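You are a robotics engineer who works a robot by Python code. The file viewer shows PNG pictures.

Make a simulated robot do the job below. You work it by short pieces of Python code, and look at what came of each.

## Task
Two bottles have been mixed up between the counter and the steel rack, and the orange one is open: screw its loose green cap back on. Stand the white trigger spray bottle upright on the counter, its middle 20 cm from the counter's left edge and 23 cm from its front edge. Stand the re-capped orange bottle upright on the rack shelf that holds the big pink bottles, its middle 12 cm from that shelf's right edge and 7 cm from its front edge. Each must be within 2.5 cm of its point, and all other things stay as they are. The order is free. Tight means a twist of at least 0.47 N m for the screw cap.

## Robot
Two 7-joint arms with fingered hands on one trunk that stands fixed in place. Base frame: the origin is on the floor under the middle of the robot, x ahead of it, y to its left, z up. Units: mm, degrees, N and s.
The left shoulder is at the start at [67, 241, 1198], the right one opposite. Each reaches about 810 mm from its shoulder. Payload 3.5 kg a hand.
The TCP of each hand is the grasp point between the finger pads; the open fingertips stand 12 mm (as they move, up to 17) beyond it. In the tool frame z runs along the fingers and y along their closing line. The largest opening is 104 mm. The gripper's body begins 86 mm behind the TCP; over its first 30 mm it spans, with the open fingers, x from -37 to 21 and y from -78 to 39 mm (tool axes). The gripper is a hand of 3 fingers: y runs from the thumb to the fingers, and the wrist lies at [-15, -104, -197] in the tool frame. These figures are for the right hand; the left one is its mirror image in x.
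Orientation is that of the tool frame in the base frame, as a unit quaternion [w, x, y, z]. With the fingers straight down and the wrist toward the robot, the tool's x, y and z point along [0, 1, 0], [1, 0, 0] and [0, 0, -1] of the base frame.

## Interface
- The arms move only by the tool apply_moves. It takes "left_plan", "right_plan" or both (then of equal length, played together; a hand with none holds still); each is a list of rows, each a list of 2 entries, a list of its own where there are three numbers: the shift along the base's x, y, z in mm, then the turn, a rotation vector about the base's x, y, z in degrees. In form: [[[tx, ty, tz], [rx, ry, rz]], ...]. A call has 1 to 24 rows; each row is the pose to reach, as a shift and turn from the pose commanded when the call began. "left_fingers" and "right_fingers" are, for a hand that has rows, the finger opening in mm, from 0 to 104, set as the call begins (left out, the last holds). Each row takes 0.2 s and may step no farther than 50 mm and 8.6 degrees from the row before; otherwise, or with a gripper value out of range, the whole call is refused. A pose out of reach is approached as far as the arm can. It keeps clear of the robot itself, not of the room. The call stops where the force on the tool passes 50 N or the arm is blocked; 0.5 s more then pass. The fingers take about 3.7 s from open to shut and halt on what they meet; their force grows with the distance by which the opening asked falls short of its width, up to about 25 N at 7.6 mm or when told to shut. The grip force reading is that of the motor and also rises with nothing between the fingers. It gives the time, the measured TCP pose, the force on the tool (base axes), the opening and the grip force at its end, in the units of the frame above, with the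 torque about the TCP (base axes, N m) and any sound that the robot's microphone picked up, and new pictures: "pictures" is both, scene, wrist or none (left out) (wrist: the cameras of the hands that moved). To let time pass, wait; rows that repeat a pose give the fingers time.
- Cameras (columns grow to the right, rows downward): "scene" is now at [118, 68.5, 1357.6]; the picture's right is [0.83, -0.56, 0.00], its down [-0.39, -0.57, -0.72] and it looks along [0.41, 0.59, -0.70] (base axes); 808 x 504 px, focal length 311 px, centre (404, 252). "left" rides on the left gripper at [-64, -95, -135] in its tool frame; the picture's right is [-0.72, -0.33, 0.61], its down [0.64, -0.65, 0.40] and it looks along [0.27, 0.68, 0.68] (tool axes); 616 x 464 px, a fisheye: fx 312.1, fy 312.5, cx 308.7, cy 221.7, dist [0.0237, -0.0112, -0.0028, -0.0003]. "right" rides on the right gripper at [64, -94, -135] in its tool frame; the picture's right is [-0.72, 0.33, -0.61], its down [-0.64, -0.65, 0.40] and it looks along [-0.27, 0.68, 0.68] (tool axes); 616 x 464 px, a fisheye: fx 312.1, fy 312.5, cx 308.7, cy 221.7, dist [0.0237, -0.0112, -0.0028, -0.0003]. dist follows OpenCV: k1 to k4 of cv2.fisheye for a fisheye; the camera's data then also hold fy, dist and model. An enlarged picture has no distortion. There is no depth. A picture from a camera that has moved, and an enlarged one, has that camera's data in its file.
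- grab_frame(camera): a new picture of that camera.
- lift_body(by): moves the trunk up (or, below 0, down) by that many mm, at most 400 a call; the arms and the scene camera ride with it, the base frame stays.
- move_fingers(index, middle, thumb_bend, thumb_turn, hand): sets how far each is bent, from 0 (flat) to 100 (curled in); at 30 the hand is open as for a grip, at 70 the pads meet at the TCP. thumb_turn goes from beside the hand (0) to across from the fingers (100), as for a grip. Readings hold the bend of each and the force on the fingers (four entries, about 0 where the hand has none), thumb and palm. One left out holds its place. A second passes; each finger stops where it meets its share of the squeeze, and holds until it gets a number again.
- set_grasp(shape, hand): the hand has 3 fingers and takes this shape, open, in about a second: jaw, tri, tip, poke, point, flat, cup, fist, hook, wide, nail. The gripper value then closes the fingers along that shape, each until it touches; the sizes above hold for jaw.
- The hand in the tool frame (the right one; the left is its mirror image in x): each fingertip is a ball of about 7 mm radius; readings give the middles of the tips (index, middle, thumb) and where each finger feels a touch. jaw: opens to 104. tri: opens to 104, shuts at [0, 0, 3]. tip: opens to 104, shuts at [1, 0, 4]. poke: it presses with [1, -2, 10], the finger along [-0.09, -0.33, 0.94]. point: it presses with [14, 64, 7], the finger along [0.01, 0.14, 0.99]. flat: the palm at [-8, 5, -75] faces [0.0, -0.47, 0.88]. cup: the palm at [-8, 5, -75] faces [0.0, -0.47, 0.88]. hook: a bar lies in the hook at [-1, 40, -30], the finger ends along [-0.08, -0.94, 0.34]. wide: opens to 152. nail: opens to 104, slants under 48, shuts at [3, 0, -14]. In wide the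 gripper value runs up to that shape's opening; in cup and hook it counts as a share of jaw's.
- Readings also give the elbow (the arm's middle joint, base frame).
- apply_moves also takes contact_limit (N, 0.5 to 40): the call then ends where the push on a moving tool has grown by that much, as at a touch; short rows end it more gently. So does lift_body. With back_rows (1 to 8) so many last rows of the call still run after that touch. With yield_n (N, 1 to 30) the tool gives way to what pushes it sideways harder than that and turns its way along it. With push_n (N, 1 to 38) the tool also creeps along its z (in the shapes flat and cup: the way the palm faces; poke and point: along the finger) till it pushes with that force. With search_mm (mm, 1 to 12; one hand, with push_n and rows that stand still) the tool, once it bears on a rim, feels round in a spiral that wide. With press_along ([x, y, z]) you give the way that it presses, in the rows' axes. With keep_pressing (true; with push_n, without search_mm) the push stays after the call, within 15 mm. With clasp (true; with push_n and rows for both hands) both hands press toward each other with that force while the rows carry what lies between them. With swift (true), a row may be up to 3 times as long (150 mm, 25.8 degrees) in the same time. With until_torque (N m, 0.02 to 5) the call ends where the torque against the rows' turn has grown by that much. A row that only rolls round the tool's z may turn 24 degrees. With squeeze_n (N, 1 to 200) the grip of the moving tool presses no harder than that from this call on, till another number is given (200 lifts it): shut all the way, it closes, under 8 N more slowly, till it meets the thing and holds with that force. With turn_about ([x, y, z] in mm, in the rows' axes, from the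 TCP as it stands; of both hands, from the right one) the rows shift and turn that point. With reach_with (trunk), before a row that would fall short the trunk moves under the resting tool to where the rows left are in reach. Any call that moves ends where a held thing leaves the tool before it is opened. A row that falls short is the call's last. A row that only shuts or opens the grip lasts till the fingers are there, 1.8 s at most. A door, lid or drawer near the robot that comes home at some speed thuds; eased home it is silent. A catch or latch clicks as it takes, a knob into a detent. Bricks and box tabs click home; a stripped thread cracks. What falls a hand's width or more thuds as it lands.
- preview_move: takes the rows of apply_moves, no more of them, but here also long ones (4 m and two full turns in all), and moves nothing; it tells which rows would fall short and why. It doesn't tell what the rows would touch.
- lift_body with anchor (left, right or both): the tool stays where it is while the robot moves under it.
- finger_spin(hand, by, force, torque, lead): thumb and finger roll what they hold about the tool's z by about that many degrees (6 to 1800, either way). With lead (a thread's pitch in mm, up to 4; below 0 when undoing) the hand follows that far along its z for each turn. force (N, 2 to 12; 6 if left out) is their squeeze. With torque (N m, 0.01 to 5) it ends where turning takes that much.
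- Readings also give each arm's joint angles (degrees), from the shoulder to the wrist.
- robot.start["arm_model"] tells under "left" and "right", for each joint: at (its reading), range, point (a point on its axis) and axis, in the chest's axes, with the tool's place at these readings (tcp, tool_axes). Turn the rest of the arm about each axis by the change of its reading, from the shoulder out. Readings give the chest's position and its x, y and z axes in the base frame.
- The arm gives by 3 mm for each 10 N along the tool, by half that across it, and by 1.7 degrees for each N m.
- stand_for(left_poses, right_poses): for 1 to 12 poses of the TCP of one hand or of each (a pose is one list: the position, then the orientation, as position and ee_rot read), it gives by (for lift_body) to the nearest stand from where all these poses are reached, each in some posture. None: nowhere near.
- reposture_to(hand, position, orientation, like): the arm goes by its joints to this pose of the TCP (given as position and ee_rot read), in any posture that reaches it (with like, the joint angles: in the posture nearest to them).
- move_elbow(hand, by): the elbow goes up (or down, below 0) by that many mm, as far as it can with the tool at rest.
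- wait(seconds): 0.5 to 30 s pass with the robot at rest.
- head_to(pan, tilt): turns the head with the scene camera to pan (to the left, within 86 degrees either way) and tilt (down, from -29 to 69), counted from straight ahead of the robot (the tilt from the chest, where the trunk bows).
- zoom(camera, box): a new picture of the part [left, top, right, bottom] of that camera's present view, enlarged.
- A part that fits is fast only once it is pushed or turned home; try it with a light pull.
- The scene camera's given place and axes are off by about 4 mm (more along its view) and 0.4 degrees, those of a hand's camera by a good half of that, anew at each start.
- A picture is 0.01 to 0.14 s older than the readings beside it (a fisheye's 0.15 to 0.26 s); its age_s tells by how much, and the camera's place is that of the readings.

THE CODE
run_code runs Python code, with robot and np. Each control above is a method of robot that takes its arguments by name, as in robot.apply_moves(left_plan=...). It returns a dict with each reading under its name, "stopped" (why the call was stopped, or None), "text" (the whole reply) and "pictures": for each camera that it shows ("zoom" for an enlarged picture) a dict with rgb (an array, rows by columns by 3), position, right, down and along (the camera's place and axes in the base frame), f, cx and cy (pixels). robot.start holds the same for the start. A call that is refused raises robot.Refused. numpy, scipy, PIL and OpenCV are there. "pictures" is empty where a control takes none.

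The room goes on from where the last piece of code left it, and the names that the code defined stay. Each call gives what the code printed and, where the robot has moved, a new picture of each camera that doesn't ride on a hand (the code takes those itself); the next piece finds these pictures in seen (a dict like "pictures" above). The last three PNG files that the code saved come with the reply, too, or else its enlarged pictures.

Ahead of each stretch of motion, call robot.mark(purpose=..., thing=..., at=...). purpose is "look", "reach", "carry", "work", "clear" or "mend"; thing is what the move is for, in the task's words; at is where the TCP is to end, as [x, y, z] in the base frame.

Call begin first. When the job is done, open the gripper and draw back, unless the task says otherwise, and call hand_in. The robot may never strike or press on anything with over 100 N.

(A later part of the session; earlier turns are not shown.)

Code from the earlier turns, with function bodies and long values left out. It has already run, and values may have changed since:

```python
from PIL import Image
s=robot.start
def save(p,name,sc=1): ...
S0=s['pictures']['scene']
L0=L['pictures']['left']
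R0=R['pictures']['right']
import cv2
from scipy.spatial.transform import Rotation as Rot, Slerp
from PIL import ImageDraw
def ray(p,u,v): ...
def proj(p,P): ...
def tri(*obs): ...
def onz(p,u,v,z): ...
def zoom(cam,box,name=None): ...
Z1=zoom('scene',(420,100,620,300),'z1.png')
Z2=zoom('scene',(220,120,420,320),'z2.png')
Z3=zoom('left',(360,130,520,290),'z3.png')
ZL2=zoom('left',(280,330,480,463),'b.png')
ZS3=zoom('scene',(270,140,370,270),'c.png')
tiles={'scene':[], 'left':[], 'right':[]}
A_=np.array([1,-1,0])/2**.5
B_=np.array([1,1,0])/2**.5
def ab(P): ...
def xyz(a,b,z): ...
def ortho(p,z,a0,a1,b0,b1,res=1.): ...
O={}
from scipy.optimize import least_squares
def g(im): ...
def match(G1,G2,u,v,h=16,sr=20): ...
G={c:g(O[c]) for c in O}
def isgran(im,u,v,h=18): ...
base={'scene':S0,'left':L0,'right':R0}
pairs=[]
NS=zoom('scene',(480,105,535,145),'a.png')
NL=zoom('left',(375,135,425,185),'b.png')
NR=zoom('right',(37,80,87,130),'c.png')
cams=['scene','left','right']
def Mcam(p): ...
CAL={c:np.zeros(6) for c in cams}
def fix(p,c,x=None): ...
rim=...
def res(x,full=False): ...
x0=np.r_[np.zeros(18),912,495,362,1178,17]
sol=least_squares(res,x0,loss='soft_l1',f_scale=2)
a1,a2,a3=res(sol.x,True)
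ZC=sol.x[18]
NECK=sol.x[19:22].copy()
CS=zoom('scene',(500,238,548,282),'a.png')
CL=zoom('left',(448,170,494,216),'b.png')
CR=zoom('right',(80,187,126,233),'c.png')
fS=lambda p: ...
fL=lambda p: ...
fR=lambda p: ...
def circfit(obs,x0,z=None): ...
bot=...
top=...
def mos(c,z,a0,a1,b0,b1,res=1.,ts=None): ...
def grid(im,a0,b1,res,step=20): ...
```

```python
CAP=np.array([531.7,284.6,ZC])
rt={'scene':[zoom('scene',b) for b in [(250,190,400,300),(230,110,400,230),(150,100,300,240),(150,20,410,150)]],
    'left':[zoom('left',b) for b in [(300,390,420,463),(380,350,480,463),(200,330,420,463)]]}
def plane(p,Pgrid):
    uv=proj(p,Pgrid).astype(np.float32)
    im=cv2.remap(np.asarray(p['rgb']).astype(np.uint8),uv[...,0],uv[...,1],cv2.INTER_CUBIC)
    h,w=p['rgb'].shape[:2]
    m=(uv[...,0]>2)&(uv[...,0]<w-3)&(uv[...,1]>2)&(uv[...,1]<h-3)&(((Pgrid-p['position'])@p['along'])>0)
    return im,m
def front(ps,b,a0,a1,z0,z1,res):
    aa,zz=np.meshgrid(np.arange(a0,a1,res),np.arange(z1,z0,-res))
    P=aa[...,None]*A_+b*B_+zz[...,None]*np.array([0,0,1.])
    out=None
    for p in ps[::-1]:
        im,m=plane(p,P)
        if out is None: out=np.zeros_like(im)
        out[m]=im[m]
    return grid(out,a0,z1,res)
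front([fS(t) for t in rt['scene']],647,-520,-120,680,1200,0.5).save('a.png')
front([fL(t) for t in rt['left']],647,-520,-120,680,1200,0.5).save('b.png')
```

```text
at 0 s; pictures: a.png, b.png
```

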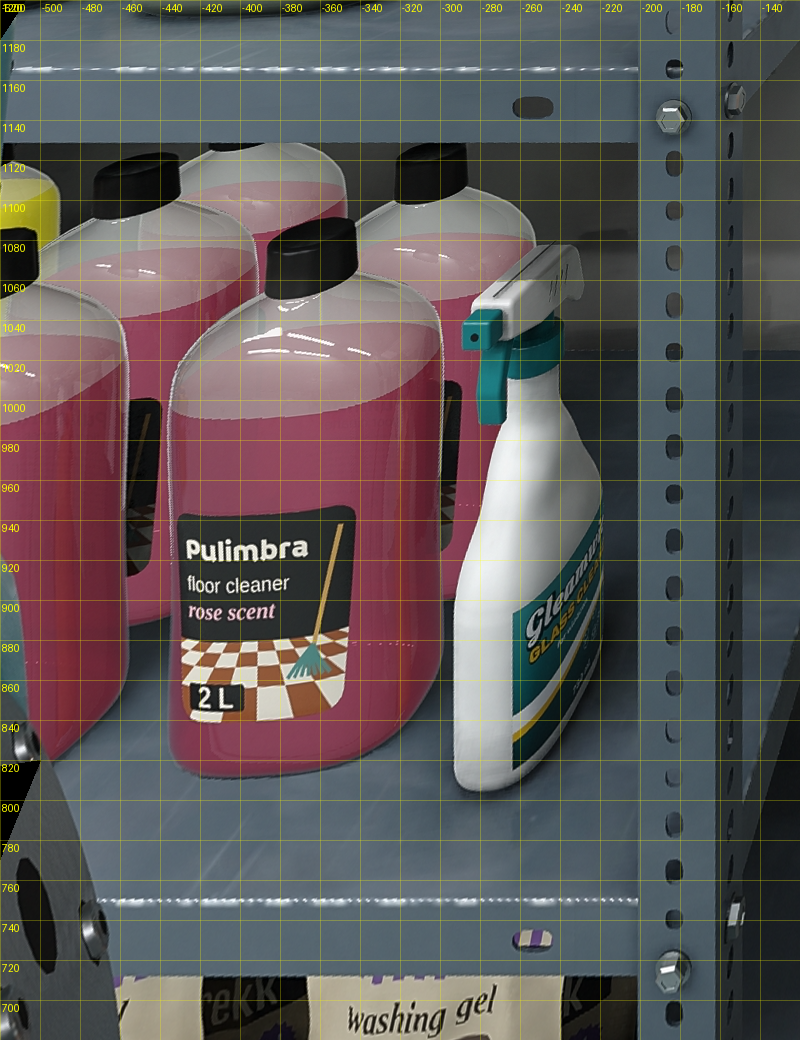

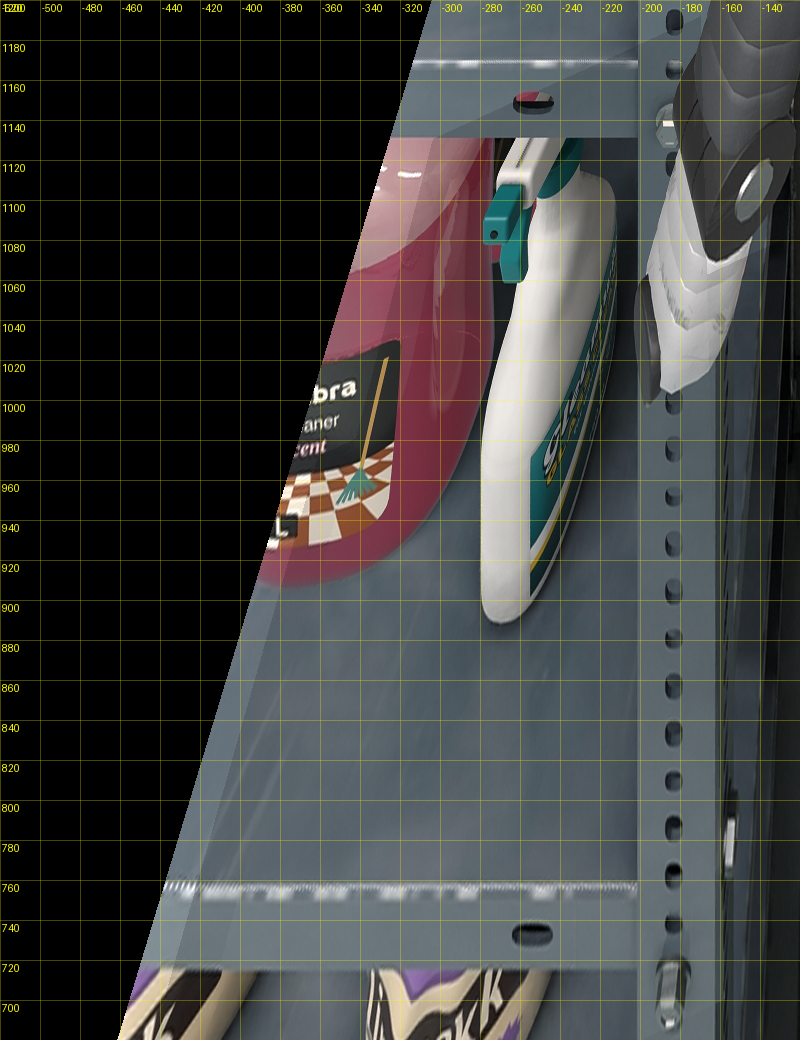

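```python
SP1=zoom('scene',(285,148,335,205),'a.png')
SP2=zoom('left',(300,400,400,463),'b.png')
im1=mos('scene',749,-560,-120,620,1000,0.6,rt['scene']);im2=mos('left',749,-560,-120,620,1000,0.6,rt['left'])
Image.fromarray(np.hstack([np.array(grid(im1,-560,1000,0.6)),np.array(grid(im2,-560,1000,0.6))])).save('c.png')
save(SP2,'b.png',2)
```

```text
at 0 s; pictures: a.png, c.png, b.png
```

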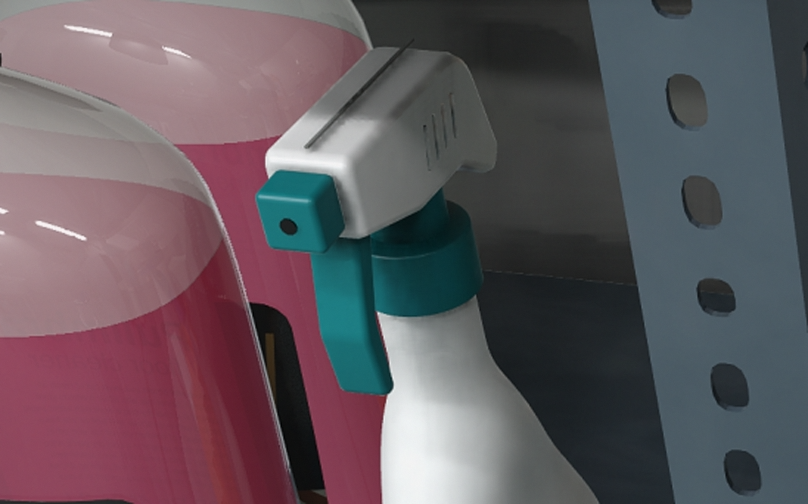

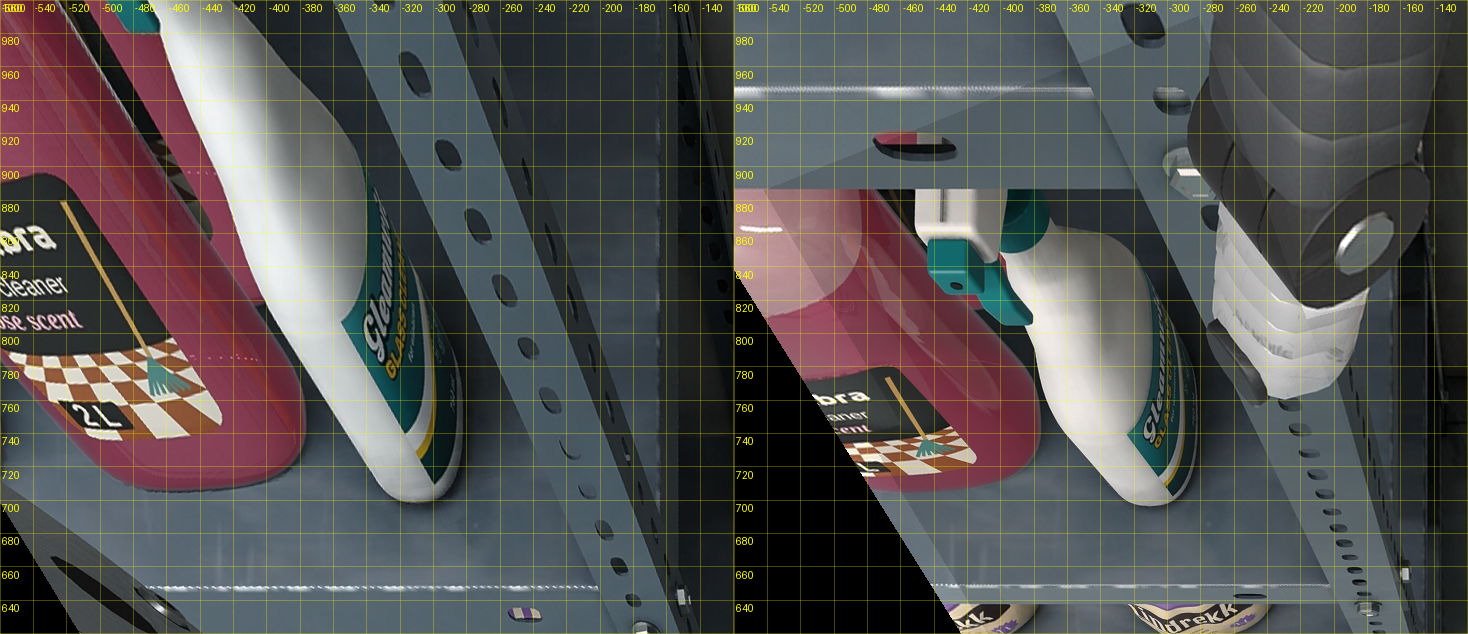

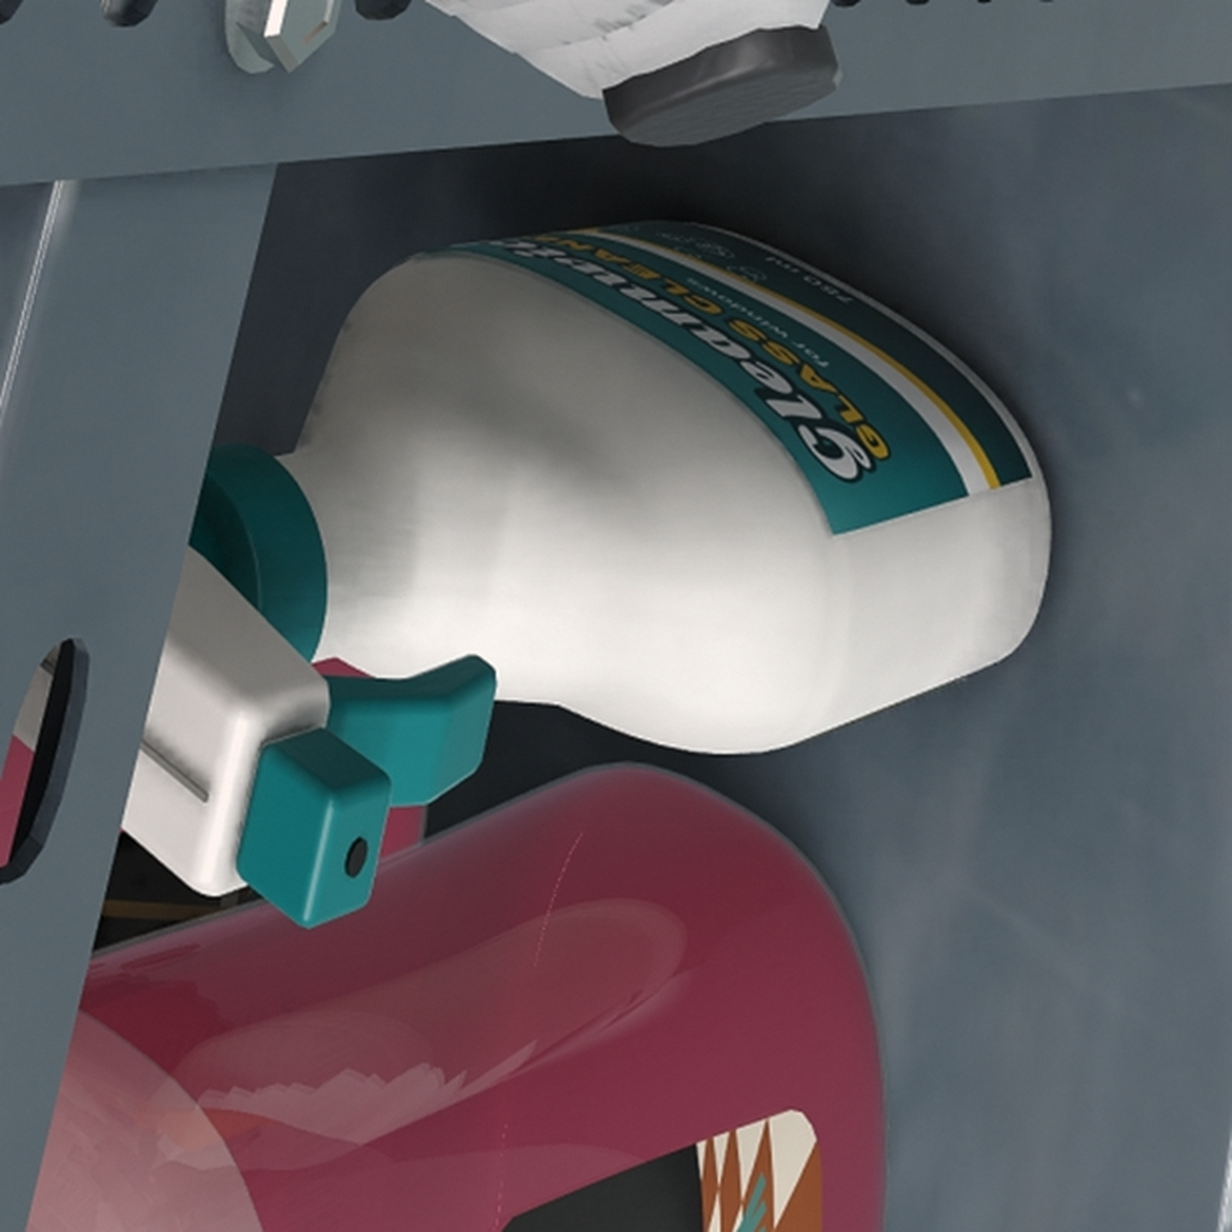

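```python
AM=s['arm_model']
def fk(h,q,chest=None):
    m=AM[h];R=np.eye(3);t=np.zeros(3);pts=[];axs=[]
    for i in range(7):
        p=np.array(m['point'][i]);ax=np.array(m['axis'][i]);ax=ax/np.linalg.norm(ax)
        pts.append(R@p+t);axs.append(R@ax)
        Ri=Rot.from_rotvec(ax*np.radians(q[i]-m['at'][i])).as_matrix()
        t=t+R@(p-Ri@p);R=R@Ri
    tcp=R@np.array(m['tcp'])+t;Rt=R@np.array(m['tool_axes']).T
    cp,cR=chest or CH
    return cR@tcp+cp,cR@Rt,np.array(pts)@cR.T+cp,np.array(axs)@cR.T
CH=(np.array(s['chest position']),np.array(s['chest axes']).T)
def Q(R): x,y,z,w=Rot.from_matrix(R).as_quat();return [float(w),float(x),float(y),float(z)]
def RQ(q): return Rot.from_quat([q[1],q[2],q[3],q[0]]).as_matrix()
Zv=np.array([0,0,1.])
def Rz(d): return Rot.from_rotvec([0,0,np.radians(d)]).as_matrix()
def Rdown(yaw): return Rz(yaw)@np.array([[0,1,0],[1,0,0],[0,0,-1.]]).T   # yaw: heading of tool y in base
def Rside(h,th=0,pitch=0):
    y=-A_ if h=='left' else A_
    z=B_*np.cos(np.radians(pitch))-Zv*np.sin(np.radians(pitch))
    return Rz(th)@np.array([np.cross(y,z),y,z]).T
def pose(P,R): return [float(x) for x in P]+Q(R)
def sf(**k):
    try:
        r=robot.stand_for(**k);return r.get('by',r['text'])
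    except robot.Refused as e: return 'REF '+str(e)
print(fk('left',s['left_joint angles'])[0],fk('right',s['right_joint angles'])[0])
print(robot.stand_for(right_poses=[pose(CAP+[0,0,25],Rdown(45))]))
for yaw in (20,45,70):
    print('R cap',yaw,sf(right_poses=[pose(CAP+[0,0,25],Rdown(yaw))]),'neck',sf(right_poses=[pose(NECK+[0,0,10],Rdown(yaw))]))
for th in (0,15,30):
    print('R side',th,sf(right_poses=[pose([492,362,1060],Rside('right',th))]))
for yaw in range(-180,180,30):
    print('L',yaw,sf(left_poses=[pose(CAP+[0,0,25],Rdown(yaw))]),sf(left_poses=[pose(NECK+[0,0,10],Rdown(yaw))]))
for th in (-15,0,10,20):
    print('L side',th,sf(left_poses=[pose(xyz(-310,752,840),Rside('left',th))]),sf(left_poses=[pose(xyz(177,733,1008),Rside('left',th))]),sf(left_poses=[pose(xyz(92,604,1060),Rside('left',th))]))
def ona(p,u,v,a):
    o,d=ray(p,u,v);return ab(o+d*(a-o@A_)/(d@A_))
for n,uv in dict(nozzle=(288,226),ridge0=(307,147),ridge1=(413,40),collartop=(420,228),collarbot=(430,288),neckbase=(440,370),trig=(362,392)).items(): print(n,ona(fS(SP1),*uv,-310))
print('label top corner',ab(tri((fS(ZS3),401,340),(fL(SP2),834/2,534/2))[0]),'bottom',ab(tri((fS(ZS3),423,434),(fL(SP2),1031/2,476/2))[0]))
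```

```text
[ 337.84  455.71 1312.55] [ 404.88   68.05 1351.57]
{'stopped': None, 'text': 'by: None', 'by': None, 'pictures': {}}
R cap 20 None neck None
R cap 45 None neck None
R cap 70 None neck None
R side 0 None
R side 15 None
R side 30 None
L -180 -200.0 None
L -150 -200.0 None
L -120 -200.0 None
L -90 -200.0 100.0
L -60 0.0 100.0
L -30 0.0 0.0
L 0 0.0 0.0
L 30 0.0 0.0
L 60 0.0 0.0
L 90 0.0 0.0
L 120 -200.0 0.0
L 150 -200.0 0.0
L side -15 -100.0 -100.0 0.0
L side 0 -100.0 -200.0 0.0
L side 10 -100.0 -200.0 0.0
L side 20 -100.0 -200.0 -100.0
nozzle [-310.    691.43 1003.23]
ridge0 [-310.    709.26 1015.02]
ridge1 [-310.    774.52 1011.33]
collartop [-310.    755.37  966.29]
collarbot [-310.    753.25  948.95]
neckbase [-310.    748.24  925.73]
trig [-310.    705.3   946.22]
label top corner [-293.32  698.62  847.01] bottom [-293.34  697.76  762.12]
at 0 s; pictures: scene
```

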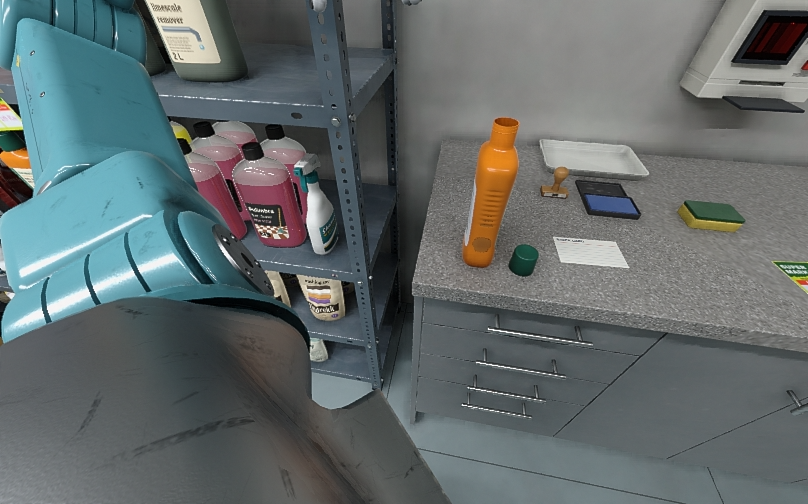

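```python
def Rflip(th=0,pitch=0): return Rside('left',th,pitch)
for z in (1010,1060,1100):
  for pitch in (0,20):
    print(z,pitch,[(th,sf(right_poses=[pose([492,362,z],Rflip(th,pitch))])) for th in (-10,0,10,20)])
def ik(h,P,R,q0,chest=None,w=0.02):
    rg=np.array(AM[h]['range']);q0=np.clip(q0,rg[:,0]+1,rg[:,1]-1)
    def r(q):
        t,Rt,_,_=fk(h,q,chest)
        return np.r_[t-P,np.degrees(Rot.from_matrix(Rt@R.T).as_rotvec())*3,(q-q0)*w]
    s_=least_squares(r,q0,bounds=(rg[:,0],rg[:,1]),max_nfev=60)
    return s_.x,np.linalg.norm(s_.fun[:6])
def iks(h,P,R,chest=None,n=20,seed=0):
    rg=np.array(AM[h]['range']);rs=np.random.RandomState(seed);out=[]
    for i in range(n):
        q,e=ik(h,P,R,rs.uniform(rg[:,0],rg[:,1]),chest,0.005)
        if e<1: out.append((min((q-rg[:,0]).min(),(rg[:,1]-q).min()),q))
    return sorted(out,key=lambda x:-x[0])
np.set_printoptions(precision=1)
for m,q in iks('right',np.array([492,362,1060]),Rflip()): print(round(m),q,fk('right',q)[2][3])
def rowsto(P0,R0,poses):
    return [[[float(x) for x in P-P0],[float(x) for x in np.degrees(Rot.from_matrix(R@R0.T).as_rotvec())]] for P,R in poses]
r=robot.preview_move(right_plan=rowsto(np.array(s['right_position']),RQ(s['right_ee_rot']),[(xyz(110,480,1080),Rflip()),(xyz(92,604,1060),Rflip())]))
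print(r)
```

```text
1010 0 [(-10, -200.0), (0, -200.0), (10, -200.0), (20, -200.0)]
1010 20 [(-10, -200.0), (0, -200.0), (10, -200.0), (20, -200.0)]
1060 0 [(-10, -200.0), (0, -200.0), (10, -200.0), (20, -200.0)]
1060 20 [(-10, -100.0), (0, -200.0), (10, -200.0), (20, None)]
1100 0 [(-10, -200.0), (0, -200.0), (10, -200.0), (20, -200.0)]
1100 20 [(-10, -100.0), (0, -100.0), (10, -100.0), (20, None)]
3 [ 78.2 -20.  -89.2  53.8  13.    8.8 -32.4] [ 326.6 -110.9 1107.2]
3 [ 79.6 -20.1 -91.4  53.8  23.9   9.2 -40.8] [ 328.3 -110.9 1112.3]
3 [ 75.3 -20.2 -84.6  53.8 -11.6   8.7 -13.1] [ 322.3 -110.3 1096.5]
3 [ 82.8 -20.3 -96.6  53.8  45.4  11.1 -56.3] [ 331.7 -110.  1124.8]
3 [ 73.2 -20.4 -81.1  53.8 -28.6   9.5  -0. ] [ 318.6 -109.3 1088.9]
2 [ 69.7 -21.1 -75.5  53.8 -50.2  11.8  15. ] [ 311.6 -106.6 1076.9]
2 [ 68.7 -21.4 -73.9  53.8 -55.1  12.6  18. ] [ 309.4 -105.6 1073.6]
0 [ 63.9 -23.  -65.9  53.8 -73.   17.2  26.7] [ 297.5  -99.3 1059. ]
0 [  63.9  -23.   -65.9   53.9  106.9  -17.2 -153.3] [ 297.4  -99.3 1058.9]
0 [ 63.9 -23.  -65.9  53.8 -73.   17.2  26.7] [ 297.5  -99.3 1059. ]
0 [ 74.5 -20.3 -83.3  53.8 161.9  -8.9 172. ] [ 321.  -110.  1093.7]
0 [ 74.5 -20.3 -83.3  53.8 161.9  -9.  172. ] [ 321.  -110.  1093.7]
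0 [ 74.8 -20.2 -83.8  53.8 164.   -8.9 170.3] [ 321.5 -110.1 1094.6]
0 [  63.9  -23.   -65.9   53.9  106.9  -17.2 -153.3] [ 297.4  -99.3 1059. ]
0 [  63.9  -23.   -65.9   53.9  106.9  -17.2 -153.3] [ 297.4  -99.3 1059. ]
{'stopped': None, 'text': 'right hand would fall short: row 1, 2 (row 1: joint 5 at its end (1 is at the shoulder); short by 120.0 mm and 54.0 degrees; another posture of the arm reaches the last pose; with reach_with the robot looks for a place from which the rows are in reach)\nright fingertips at the last pose, as now bent (base frame): [[452.0, 405.0, 1054.0], [452.0, 407.0, 1071.0], [534.0, 322.0, 1060.0]]', 'right hand would fall short': 'row 1, 2 (row 1: joint 5 at its end (1 is at the shoulder); short by 120.0 mm and 54.0 degrees; another posture of the arm reaches the last pose; with reach_with the robot looks for a place from which the rows are in reach)', 'right fingertips at the last pose, as now bent (base frame)': [[452.0, 405.0, 1054.0], [452.0, 407.0, 1071.0], [534.0, 322.0, 1060.0]], 'pictures': {}}
at 0 s; pictures: scene
```

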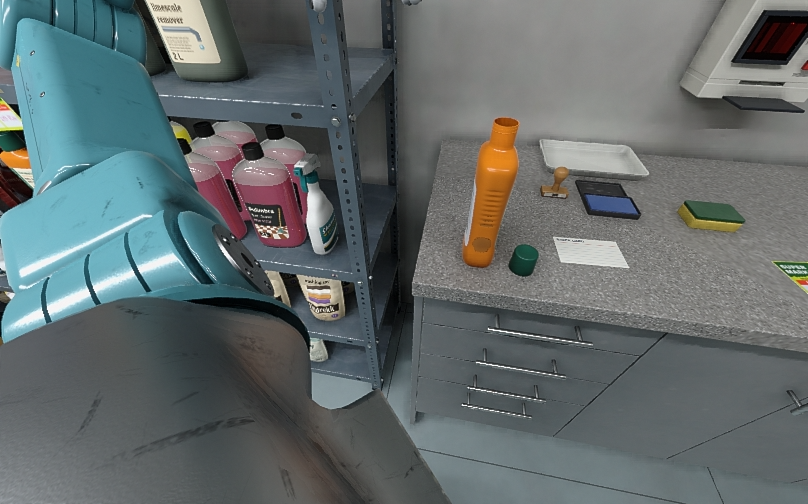

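```python
for b in (604,594):
  for th in (-5,0,5,10):
    o=iks('right',xyz(91.6,b,1060),Rflip(th),n=6);print(b,th,o[0] if o else None)
print()
for dz in (0,-80):
    ch=(CH[0]+[0,0,dz],CH[1])
    for yaw in range(-90,211,30):
        o=iks('left',NECK+[0,0,-10],Rdown(yaw),ch,n=16)
        a=[x for x in o if x[1][5]<0];b=[x for x in o if x[1][5]>0]
        print(dz,yaw,[(round(x[0][0]),x[0][1].round()) if x else None for x in (a,b)])
for yaw in range(-30,121,30):
    o=iks('left',CAP+[0,0,25],Rdown(yaw),n=16)
    a=[x for x in o if x[1][5]<0];b=[x for x in o if x[1][5]>0]
    print('cap',yaw,[(round(x[0][0]),x[0][1].round()) if x else None for x in (a,b)])
```

```text
604 -5 (np.float64(2.6780821065375697), array([ 74.1, -20.3, -84.7,  57.5,  60.6,   0.8, -86.4]))
604 0 (np.float64(2.6623481060138694), array([ 82.8, -20.3, -96.6,  53.8,  45.3,  11.1, -56.3]))
604 5 (np.float64(1.4948311624054256), array([  85.7,  -21.5, -101.1,   48.5,   33.5,   19.7,  -39.2]))
604 10 (np.float64(1.5141665699047735e-11), array([ 80.9, -23. , -91. ,  41. ,   0.9,  27.9, -17.1]))
594 -5 (np.float64(3.552180868693952), array([  88.8,  -19.4, -105.6,   62.1,  -69.7,  -16.1,   68.9]))
594 0 (np.float64(5.161925975919647), array([ 81.6, -17.8, -94.7,  58.8,  49.9,   8.5, -63.4]))
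594 5 (np.float64(4.0975540572036415), array([  86.2,  -18.9, -101.5,   54.1,   40.3,   17.6,  -46. ]))
594 10 (np.float64(2.5897798462116874), array([  86.6,  -20.4, -102.4,   47.7,   26.9,   26. ,  -31.5]))

0 -90 [(0, array([ 133.,   -1.,  117.,   65., -109., -115., -138.])), (14, array([118.,  57., -90.,  65., -50., 101., 109.]))]
0 -60 [(16, array([ 141.,   -7.,  118.,   83., -104.,  -99., -121.])), (31, array([121.,  67., -90.,  83., -59.,  84., 140.]))]
0 -30 [(21, array([ 82.,  65., -36.,  98.,  89., -94.,  -0.])), (0, array([167.,   4., 147.,  98.,  52.,  54.,  90.]))]
0 0 [(25, array([ -5., 122.,  24., 109., 103., -56.,  35.])), (26, array([ 105.,   71.,  -66.,  109., -100.,   89., -144.]))]
0 30 [(0, array([ -2., 147.,   9., 111., 106., -49.,  71.])), (24, array([ 141.,   64., -110.,  111., -102.,   91., -108.]))]
0 60 [(2, array([  79.,  -21.,   28.,  106.,  -76., -110.,   -6.])), (0, array([ 124.,   56.,  -92.,  106., -108.,  115.,  -81.]))]
0 90 [(0, array([-26., 147.,  37.,  93., 104., -99., 124.])), (0, array([ 139.,   43., -118.,   93.,  -90.,  115.,  -54.]))]
0 120 [None, (0, array([144., -23., 139.,  76.,   5.,  82., -85.]))]
0 150 [(0, array([ 116.,  -21.,   90.,   58., -139., -115.,   99.])), (9, array([135., -14., 135.,  58.,  10., 106., -60.]))]
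0 180 [None, None]
0 210 [None, None]
-80 -90 [(0, array([ 122.,   47.,  -79.,   49.,  125., -115.,  -68.])), (3, array([127.,  48., -90.,  49., -49., 112., 110.]))]
-80 -60 [(6, array([ 143.,   -5.,  111.,   70., -103., -109., -111.])), (21, array([131.,  59., -92.,  70., -56.,  94., 141.]))]
-80 -30 [(23, array([-10., 124.,  36.,  87., 131., -68., -14.])), (1, array([169.,   1., 143.,  87.,  48.,  67., 100.]))]
-80 0 [(18, array([ -2., 129.,  28.,  97., 115., -63.,  26.])), (18, array([ 122.,   64.,  -72.,   97.,  -95.,   97., -148.]))]
-80 30 [(15, array([ -9., 132.,  38., 100.,  99., -79.,  64.])), (18, array([ -12.,  129.,   43.,  100.,  -83.,   82., -115.]))]
-80 60 [(0, array([  96.,  -23.,   34.,   94.,  -86., -108.,   -8.])), (7, array([-17., 140.,  43.,  94., -82.,  95., -88.]))]
-80 90 [(0, array([ -26.,  147.,   47.,   81.,  101., -111.,  114.])), (1, array([  97.,  -22.,   34.,   81.,   80.,  112., -158.]))]
-80 120 [(0, array([ 109.,  -23.,   56.,   63., -122., -115.,   57.])), (3, array([146., -20., 133.,  63.,   5.,  95., -91.]))]
-80 150 [None, None]
-80 180 [None, None]
-80 210 [None, None]
cap -30 [(39, array([ 45.,  52., -30., 105.,  63., -73.,   2.])), (7, array([ -44.,  133.,   22.,  105.,  -80.,   13., -165.]))]
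cap 0 [(31, array([ 44.,  48., -32., 113.,  40., -84.,  38.])), (31, array([  84.,   63.,  -84.,  113., -129.,   64., -122.]))]
cap 30 [(29, array([ 87.,  54., -89., 113.,  45., -86.,  91.])), (22, array([  71.,   52.,  -68.,  113., -142.,   93.,  -97.]))]
cap 60 [(16, array([  97.,   43., -101.,  104.,   56.,  -99.,  121.])), (11, array([ 123.,   32., -136.,  104., -107.,   77.,  -48.]))]
cap 90 [(3, array([  94.,   35.,  -96.,   89.,   65., -112.,  141.])), (13, array([ 106.,   32., -113.,   89., -104.,  102.,  -35.]))]
cap 120 [(0, array([  97.,   27., -100.,   70.,   82., -115.,  161.])), (0, array([  97.,   27., -100.,   70.,  -98.,  115.,  -19.]))]
at 0 s; pictures: none, as the robot has not moved
```

```python
def overlay(p,name,sc=2,segs=(),circs=(),pts=()):
    im=Image.fromarray(np.asarray(p['rgb']).astype(np.uint8));im=im.resize((int(im.width*sc),int(im.height*sc)),Image.LANCZOS);d=ImageDraw.Draw(im)
    def poly(Ps,col):
        Ps=np.array(Ps);ok=((Ps-p['position'])@p['along'])>10;uv=(proj(p,Ps)+.5)*sc-.5
        for i in range(len(Ps)-1):
            if ok[i] and ok[i+1]: d.line([tuple(uv[i]),tuple(uv[i+1])],fill=col)
    for P0,P1 in segs: poly(np.linspace(P0,P1,20),(255,0,0))
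    for c,n,r in circs:
        n=np.array(n,float);n/=np.linalg.norm(n);e1=np.cross(n,[.3,.5,.1]);e1/=np.linalg.norm(e1);e2=np.cross(n,e1);t=np.linspace(0,2*np.pi,60)
        poly(c+r*(np.cos(t)[:,None]*e1+np.sin(t)[:,None]*e2),(255,255,0))
    for P in pts:
        u,v=(proj(p,P)+.5)*sc-.5;d.ellipse([u-3,v-3,u+3,v+3],outline=(255,0,255))
    im.save(name)
t,Rt,pt,ax=fk('left',s['left_joint angles'])
print(pt,ax)
overlay(fS(S0),'a.png',2,segs=[(pt[i],pt[i+1]) for i in range(6)],circs=[(pt[4]+(pt[5]-pt[4])*f,ax[4],45) for f in (0,.15,.3)]+[(pt[3]+ax[3]*k,ax[3],50) for k in(-45,45)],pts=pt)
# bottle outline
N2=NECK.copy();segs=[]
for z in (ZC+15,1000,1060,1110):
    c=[xyz(91.6+da,604.2+db,z) for da,db in[(-29,-44),(29,-44),(29,44),(-29,44),(-29,-44)]]
    segs+=list(zip(c[:-1],c[1:]))
front([fS(t) for t in tiles['scene'][:2]+[Z1]],604,20,230,880,1200,0.33).save('b.png')
overlay(fL(Z3),'c.png',1.5,segs=segs)
```

```text
[[  68.4  172.7 1197.6]
 [  68.3  239.7 1197.6]
 [  62.1  327.3 1219.5]
 [  65.   527.2 1293.4]
 [ 119.3  527.3 1369.6]
 [ 233.2  470.6 1509.8]
 [ 266.4  470.7 1465.8]] [[ 0.  -1.   0. ]
 [ 1.   0.   0.3]
 [ 0.1 -1.  -0.2]
 [ 0.8  0.2 -0.6]
 [-0.6  0.3 -0.7]
 [-0.2 -1.  -0.2]
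 [-0.6 -0.   0.8]]
at 0 s; pictures: a.png, b.png, c.png
```

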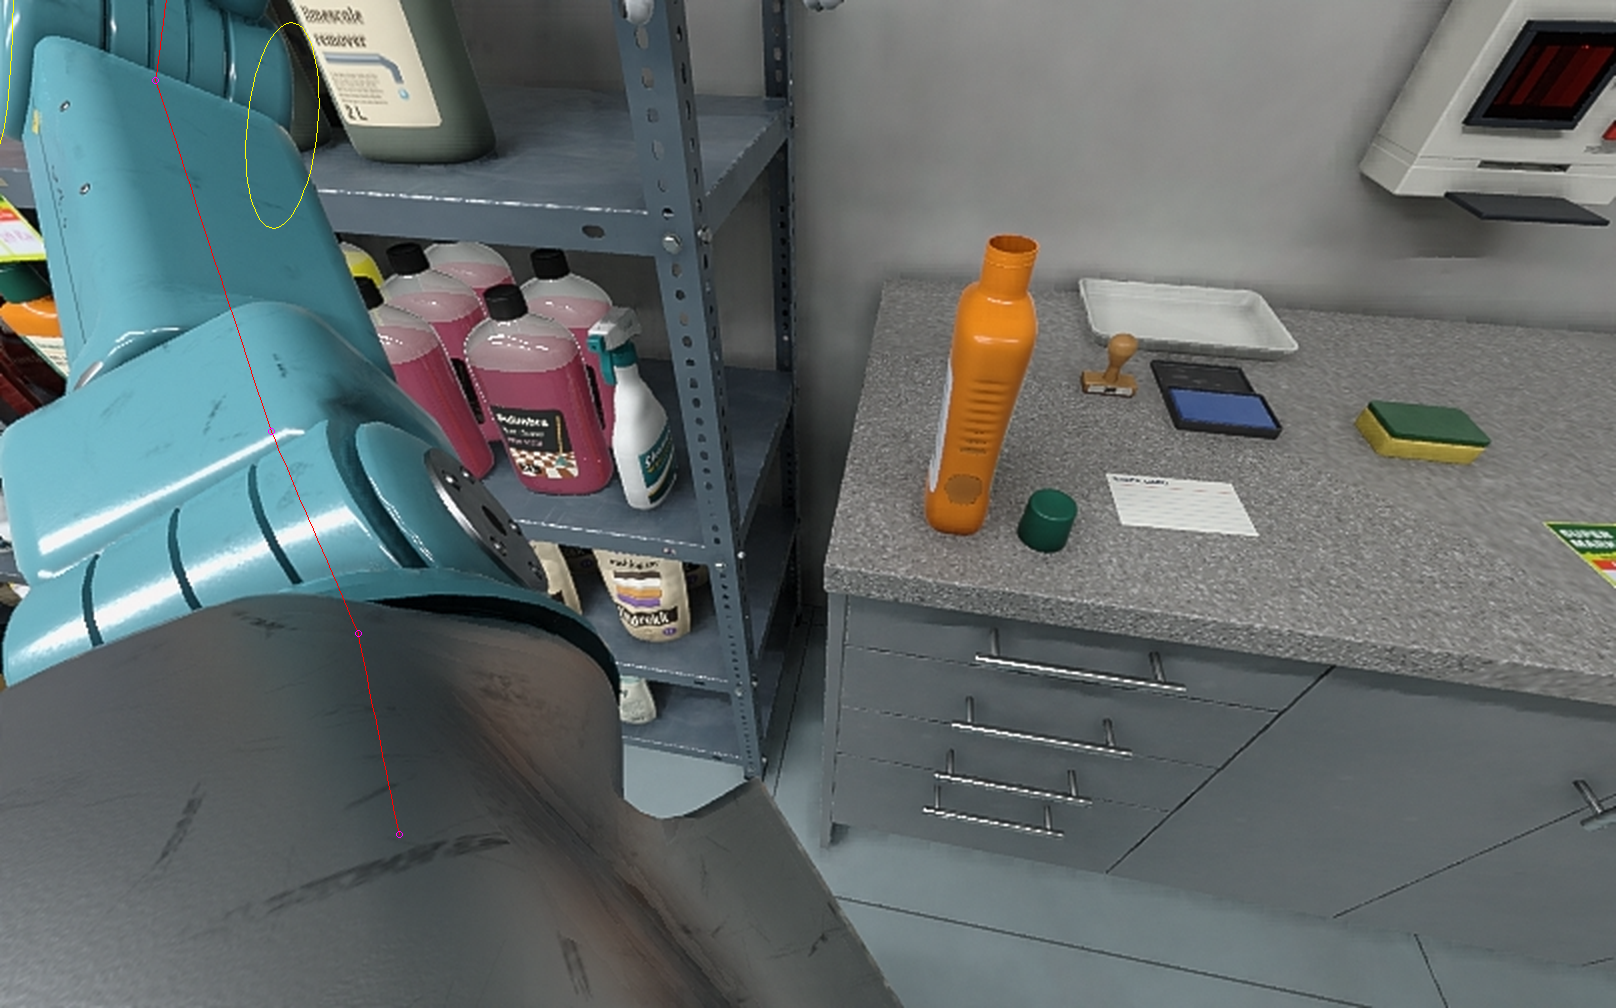

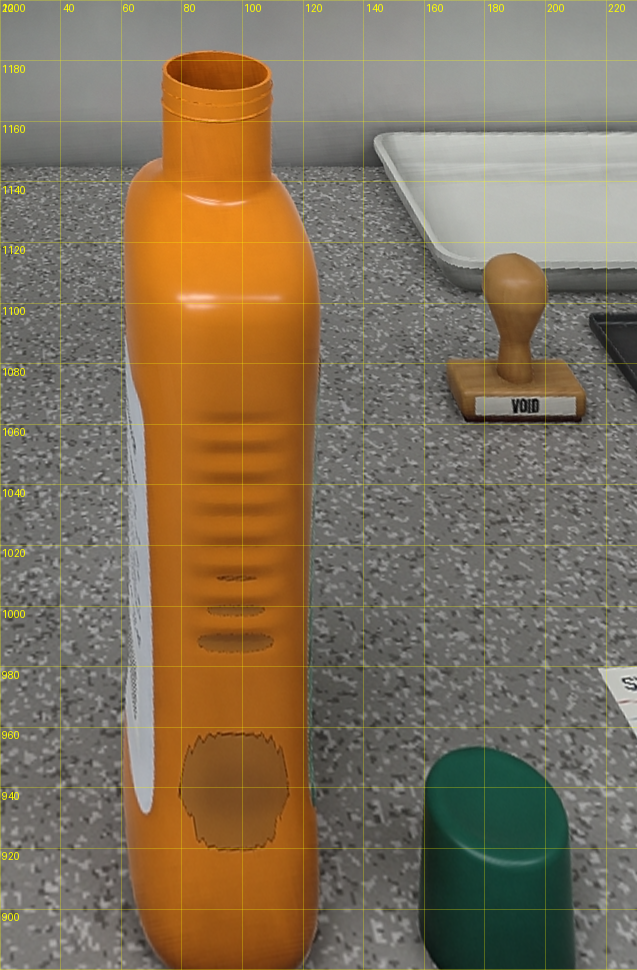

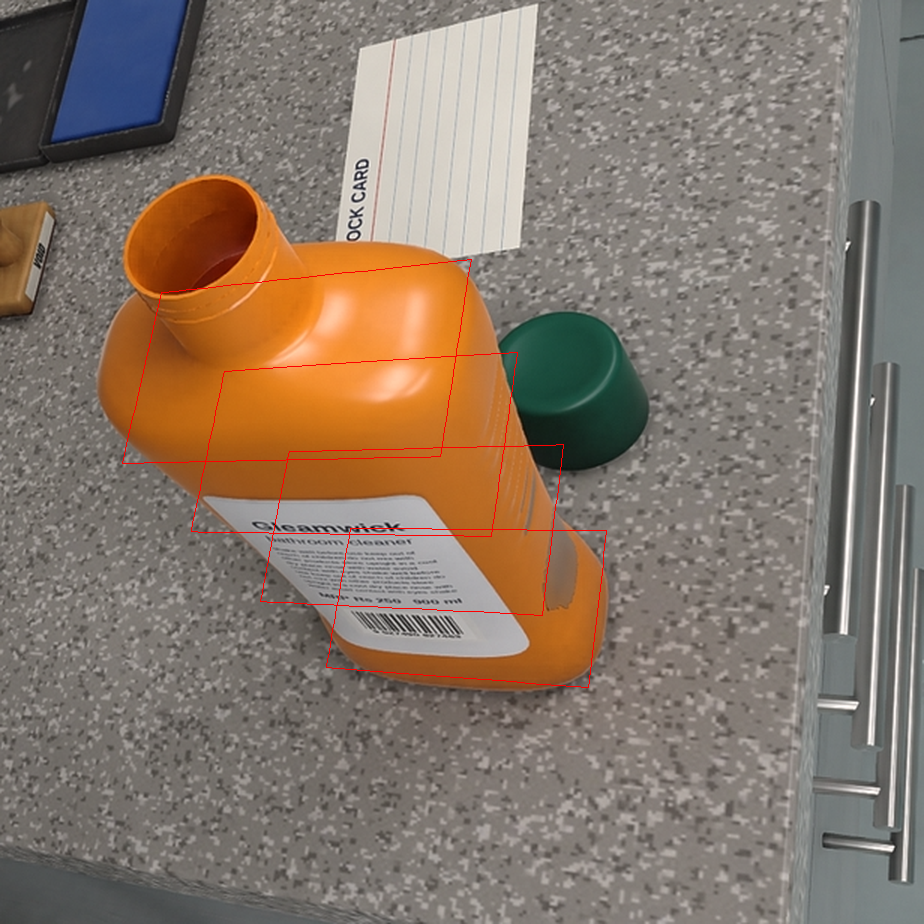

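```python
from scipy.interpolate import PchipInterpolator,CubicSpline
ENV={'counter':([-23,503,0],[1500,1135,917],0),'post':([-201,643,0],[-162,685,2000],0),'shelf':([-1100,649,710],[-163,1130,749],0),
'upper':([-1100,649,1127],[-163,1130,1500],0),'pink':([-900,708,749],[-377,900,1045],30),'orange':([61,558,800],[122,650,1138],18),'neck':([72,585,1100],[111,623,1178],8),
'spray':([-339,696,700],[-281,806,890],25),'sprayhead':([-327,690,860],[-293,785,1018],8),'stamp':([240,835,917],[305,870,1000],0),'cap':([151,554,900],[198,600,959],10)}
def spheres(h,q,gap=104,chest=None):
    t,Rt,pt,ax=fk(h,q,chest);m=1 if h=='right' else -1;out=[]
    def chain(name,ps,tool=True):
        for (p0,r0),(p1,r1) in zip(ps[:-1],ps[1:]):
            p0=np.array(p0,float);p1=np.array(p1,float)
            if tool: p0=t+Rt@(p0*[m,1,1]);p1=t+Rt@(p1*[m,1,1])
            n=max(2,int(np.linalg.norm(p1-p0)/12))
            for f in np.linspace(0,1,n): out.append((name,p0+(p1-p0)*f,r0+(r1-r0)*f))
    y=gap/2+7
    for x0,x1 in((6,12),(-11,-16)): chain('finger',[((x0,y,4),8),((x1,62-(59-y)*.45,-35),12),((x1,26,-86),13)])
    chain('thumb',[((0,-y,3),9),((0,-52+(59-y)*.4,-50),15),((0,-55,-105),23)])
    chain('body',[((-8,8,-98),29),((-10,-50,-130),35),((-15,-104,-197),48)])
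    chain('cam',[((64,-94,-135),28),((20,-80,-160),28)])
    chain('fore',[(pt[5],48),(pt[4],48),(pt[3],55)],False);chain('upper',[(pt[3],55),(pt[2],55)],False)
    return [o[0] for o in out],np.array([o[1] for o in out]),np.array([o[2] for o in out])
MAB=np.array([A_,B_,Zv])
def clear(h,q,gap=104,chest=None,other=None):
    n,P,r=spheres(h,q,gap,chest);Pa=P@MAB.T;o={}
    for k,(lo,hi,rr) in ENV.items():
        lo=np.array(lo)+rr;hi=np.array(hi)-rr
        d=np.linalg.norm(np.maximum(np.maximum(lo-Pa,Pa-hi),0),axis=1)-r-rr;i=d.argmin();o[k]=(d[i],n[i])
    if other is not None:
        n2,P2,r2=spheres('left' if h=='right' else 'right',other,104,chest)
        D=np.linalg.norm(P[:,None]-P2[None],axis=2)-r[:,None]-r2[None];i,j=np.unravel_index(D.argmin(),D.shape);o['other']=(D[i,j],n[i]+'/'+n2[j])
    return o
def path(ways,step=32,ang=6.5,n=None,ease=True):
    Ps=np.array([w[0] for w in ways],float);Rs=Rot.from_matrix([w[1] for w in ways])
    seg=[max(np.linalg.norm(Ps[i+1]-Ps[i])/step,np.degrees((Rs[i+1]*Rs[i].inv()).magnitude())/ang,1e-3) for i in range(len(Ps)-1)]
    u=np.r_[0,np.cumsum(seg)];n=n or max(1,int(np.ceil(u[-1])))
    f=np.arange(1,n+1)/n
    if ease and n>3: f=f-0.22*np.sin(2*np.pi*f)/(2*np.pi)
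    uu=np.clip(f*u[-1],0,u[-1]);PP=PchipInterpolator(u,Ps@MAB.T)(uu)@MAB;RR=Slerp(u,Rs)(uu).as_matrix()
    return list(zip(PP,RR))
ST=dict(s);CMD={h:(np.array(s[h+'_position']),RQ(s[h+'_ee_rot'])) for h in('left','right')}
def sim(h,poses,gap=104,q=None,chest=None,other='now',thr=70,every=1):
    q=np.array(ST[h+'_joint angles']) if q is None else q;qs=[]
    for i,(P,R) in enumerate(poses):
        q,e=ik(h,P,R,q,chest);qs.append(q)
        oq=ST[('left' if h=='right' else 'right')+'_joint angles'] if isinstance(other,str) else (other[min(i,len(other)-1)] if other is not None else None)
        c=clear(h,q,gap,chest,oq)
        if every and (i%every==0 or i==len(poses)-1): print(i,ab(P).round(),q.round(),'e%.0f'%e,'el',ab(fk(h,q,chest)[2][3]).round(),' '.join(f'{k}:{v[0]:.0f}({v[1]})' for k,v in c.items() if v[0]<thr))
    return qs
def prev(left=None,right=None):
    k={}
    if left: k['left_plan']=rowsto(*CMD['left'],left)
    if right: k['right_plan']=rowsto(*CMD['right'],right)
    print(robot.preview_move(**k)['text'])
def upd(r,show=('left','right')):
    global CH
    ST.update({k:v for k,v in r.items() if k!='pictures'})
    CH=(np.array(ST['chest position']),np.array(ST['chest axes']).T)
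    print('t',r.get('time_s'),'stopped',r.get('stopped'),'chest',CH[0],{k:v for k,v in r.items() if k not in s and k not in('pictures',)})
    for h in show:
        P=np.array(ST[h+'_position']);R=RQ(ST[h+'_ee_rot'])
        print(h,'ab',ab(P),'err',ab(P-CMD[h][0]),np.degrees(Rot.from_matrix(R@CMD[h][1].T).as_rotvec())@MAB.T,'F',ab(ST[h+'_wrist_force']),'T',ST[h+'_torque'],'gap',ST[h+'_finger_gap'],ST[h+'_finger_force'],ST[h+'_finger forces'],'\n   q',ST[h+'_joint angles'],'el',ab(ST[h+'_elbow']),'tips',ST[h+'_fingertips'])
def go(left=None,right=None,**k):
    if left: k['left_plan']=rowsto(*CMD['left'],left)
    if right: k['right_plan']=rowsto(*CMD['right'],right)
    r=robot.apply_moves(**k)
    for h,pl in(('left',left),('right',right)):
        if pl: CMD[h]=pl[-1] if not r['stopped'] else (np.array(r[h+'_position']),RQ(r[h+'_ee_rot']))
    upd(r,[h for h,pl in(('left',left),('right',right)) if pl]);return r
ca,cb,_=ab(CAP);print(ca,cb)
p1=path([CMD['left'],(xyz(70,580,1275),Rdown(22)),(xyz(180,577,1215),Rdown(40)),(xyz(197,572,1120),Rdown(45))])
p2=path([p1[-1],(xyz(188,574,1020),Rdown(45)),(xyz(ca+1.5,cb,ZC+27),Rdown(45))])
qs=sim('left',p1+p2,75);prev(p1+p2)
```

```text
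174.7260856311959 577.2112654825787
0 [ -60.  566. 1309.] [ 20. 108.  37. 100. 106. -99.  23.] e0 el [-321.  417. 1308.] 
1 [ -33.  570. 1305.] [ 15. 112.  37. 101. 106. -94.  29.] e0 el [-311.  416. 1326.] 
2 [  -4.  575. 1298.] [ 11. 116.  37. 102. 105. -89.  36.] e0 el [-297.  415. 1346.] 
3 [  28.  578. 1289.] [  6. 121.  37. 102. 104. -85.  44.] e0 el [-277.  414. 1368.] 
4 [  63.  580. 1278.] [  0. 127.  37. 102. 104. -81.  52.] e0 el [-249.  414. 1390.] 
5 [ 101.  580. 1264.] [ -6. 134.  38. 101. 104. -78.  62.] e0 el [-212.  414. 1410.] 
6 [ 141.  579. 1247.] [-12. 142.  39.  98. 104. -76.  71.] e0 el [-168.  413. 1425.] neck:67(finger)
7 [ 171.  578. 1227.] [-18. 147.  41.  95. 102. -77.  80.] e0 el [-132.  418. 1425.] neck:67(finger) other:66(cam/finger)
8 [ 184.  576. 1205.] [-24. 147.  45.  96.  98. -80.  87.] e0 el [-115.  432. 1412.] neck:64(finger) other:66(cam/finger)
9 [ 191.  575. 1178.] [-28. 147.  46.  98.  95. -80.  92.] e0 el [-106.  441. 1402.] orange:69(finger) neck:63(finger)
10 [ 196.  574. 1149.] [-31. 147.  47. 100.  92. -79.  97.] e0 el [ -97.  449. 1392.] orange:59(finger) neck:60(finger)
11 [ 197.  572. 1120.] [-34. 147.  46. 102.  89. -78. 102.] e0 el [ -90.  457. 1382.] orange:53(finger) neck:58(finger)
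12 [ 195.  572. 1096.] [-36. 147.  45. 104.  87. -76. 105.] e0 el [ -88.  462. 1373.] orange:46(finger) neck:52(body)
13 [ 193.  573. 1066.] [-39. 146.  44. 106.  83. -74. 109.] e0 el [ -84.  469. 1363.] orange:43(finger) neck:46(body)
14 [ 189.  574. 1032.] [-42. 146.  42. 108.  79. -72. 113.] e0 el [ -79.  477. 1349.] orange:31(body) neck:42(body) cap:66(finger)
15 [185. 575. 997.] [-46. 146.  40. 109.  74. -70. 117.] e0 el [ -72.  484. 1334.] counter:68(thumb) orange:24(body) neck:39(body) cap:35(finger)
16 [180. 576. 968.] [-50. 146.  39. 109.  70. -68. 121.] e0 el [ -67.  490. 1320.] counter:39(thumb) orange:20(body) neck:42(body) cap:16(finger)
17 [176. 577. 944.] [-52. 146.  38. 109.  67. -67. 124.] e0 el [ -63.  494. 1308.] counter:15(thumb) orange:15(body) neck:49(body) cap:12(thumb)
every row is in reach
left fingertips at the last pose, as now bent (base frame): [[579.0, 320.0, 941.0], [567.0, 332.0, 940.0], [492.0, 241.0, 942.0]]
at 0 s; pictures: scene
```

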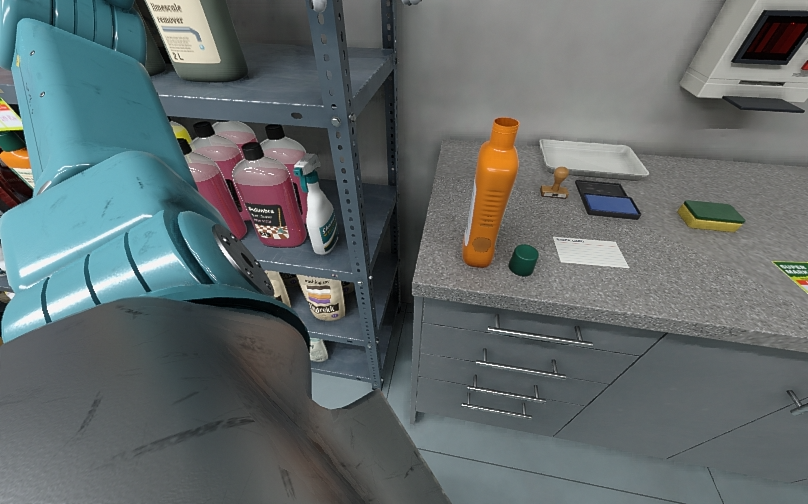

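```python
def mark(p,t,P): robot.mark(purpose=p,thing=t,at=[round(float(x),1) for x in P])
mark('reach','green cap',p2[-1][0])
r=go(left=p1,left_fingers=72,pictures='wrist')
save(r['pictures']['left'],'a.png',1.5)
R1=robot.grab_frame(camera='right')['pictures']['right'];save(R1,'b.png',1.5)
print(r['text'])
qs=sim('left',p2,72);prev(p2)
```

```text
t 3.0 stopped None chest [  48.6   -0.8 1199.9] {"left joints allow a turn about the tool's z of": [160.0, -20.0]}
left ab [ 197.4  571.9 1123.3] err [ 0.4 -0.1  3.3] [ 0.1  0.3 -0.3] F [-0.6  0.1  0. ] T [-0.01, 0.01, 0.01] gap 75.1 0.1 [0.0, 0.1, 0.1, 0.1, 0.0, 0.1] 
   q [-41.7, 142.5, 58.0, 101.5, 83.2, -86.7, 101.3] el [ -94.3  478.5 1353.3] tips [[-5.7, 42.8, 4.2], [10.2, 43.7, 4.3], [0.0, -43.6, 3.0]]
time_s: 3.0
left_position: [544.0, 264.8, 1123.3]
left_ee_rot: [-0.002, 0.385, 0.923, 0.002]
left_wrist_force: [-0.4, 0.5, 0.0]
left_torque: [-0.01, 0.01, 0.01]
left_finger_gap: 75.1
left_finger_force: 0.1
left_shape: jaw
left_bend: [42.0, 42.0, 41.0, 99.0]
left_finger forces: [0.0, 0.1, 0.1, 0.1, 0.0, 0.1]
left_fingertips: [[-5.7, 42.8, 4.2], [10.2, 43.7, 4.3], [0.0, -43.6, 3.0]]
left_joint angles: [-41.7, 142.5, 58.0, 101.5, 83.2, -86.7, 101.3]
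left_elbow: [271.7, 405.0, 1353.3]
right_position: [404.6, 68.5, 1352.0]
right_ee_rot: [0.0, 0.707, 0.707, -0.001]
right_wrist_force: [-0.8, 0.0, 0.0]
right_torque: [0.01, 0.0, -0.01]
right_finger_gap: 103.5
right_finger_force: 0.0
right_shape: jaw
right_bend: [30.0, 30.0, 30.0, 97.0]
right_finger forces: [0.1, 0.0, 0.0, 0.1, 0.0, 0.1]
right_fingertips: [[6.7, 58.2, 2.3], [-10.6, 59.4, 4.4], [-0.4, -58.9, 2.3]]
right_joint angles: [141.3, -4.8, -70.2, 67.7, -90.9, 110.3, -106.5]
right_elbow: [277.3, -188.6, 1409.7]
left joints allow a turn about the tool's z of: [160.0, -20.0]
trunk travel left (down, up): [-294.0, 460.0]
chest position: [48.6, -0.8, 1199.9]
chest axes: [[0.9912, 0.0, -0.132], [0.0, 1.0, 0.0], [0.132, 0.0, 0.9912]]
head pan, tilt: [55.6, 44.1]
0 [ 195.  572. 1096.] [-44. 142.  57. 104.  81. -85. 104.] e0 el [ -95.  483. 1342.] orange:46(finger) neck:52(body)
1 [ 193.  573. 1066.] [-46. 141.  55. 106.  78. -83. 108.] e0 el [ -93.  489. 1330.] orange:43(finger) neck:46(body)
2 [ 189.  574. 1032.] [-50. 140.  53. 108.  74. -80. 111.] e0 el [ -90.  495. 1316.] orange:31(body) neck:42(body) cap:65(finger)
3 [185. 575. 997.] [-53. 140.  51. 109.  69. -78. 115.] e0 el [ -87.  500. 1301.] counter:68(finger) orange:24(body) neck:39(body) cap:34(finger)
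4 [180. 576. 968.] [-57. 140.  50. 109.  66. -76. 117.] e0 el [ -84.  505. 1288.] counter:39(finger) orange:20(body) neck:42(body) cap:15(finger)
5 [176. 577. 944.] [-59. 140.  48. 109.  63. -75. 120.] e0 el [ -82.  508. 1276.] counter:15(finger) orange:15(body) neck:44(fore) cap:11(thumb)
every row is in reach
left fingertips at the last pose, as now bent (base frame): [[568.0, 309.0, 940.0], [556.0, 321.0, 940.0], [502.0, 252.0, 941.0]]
at 3 s; pictures: scene, a.png, b.png
```

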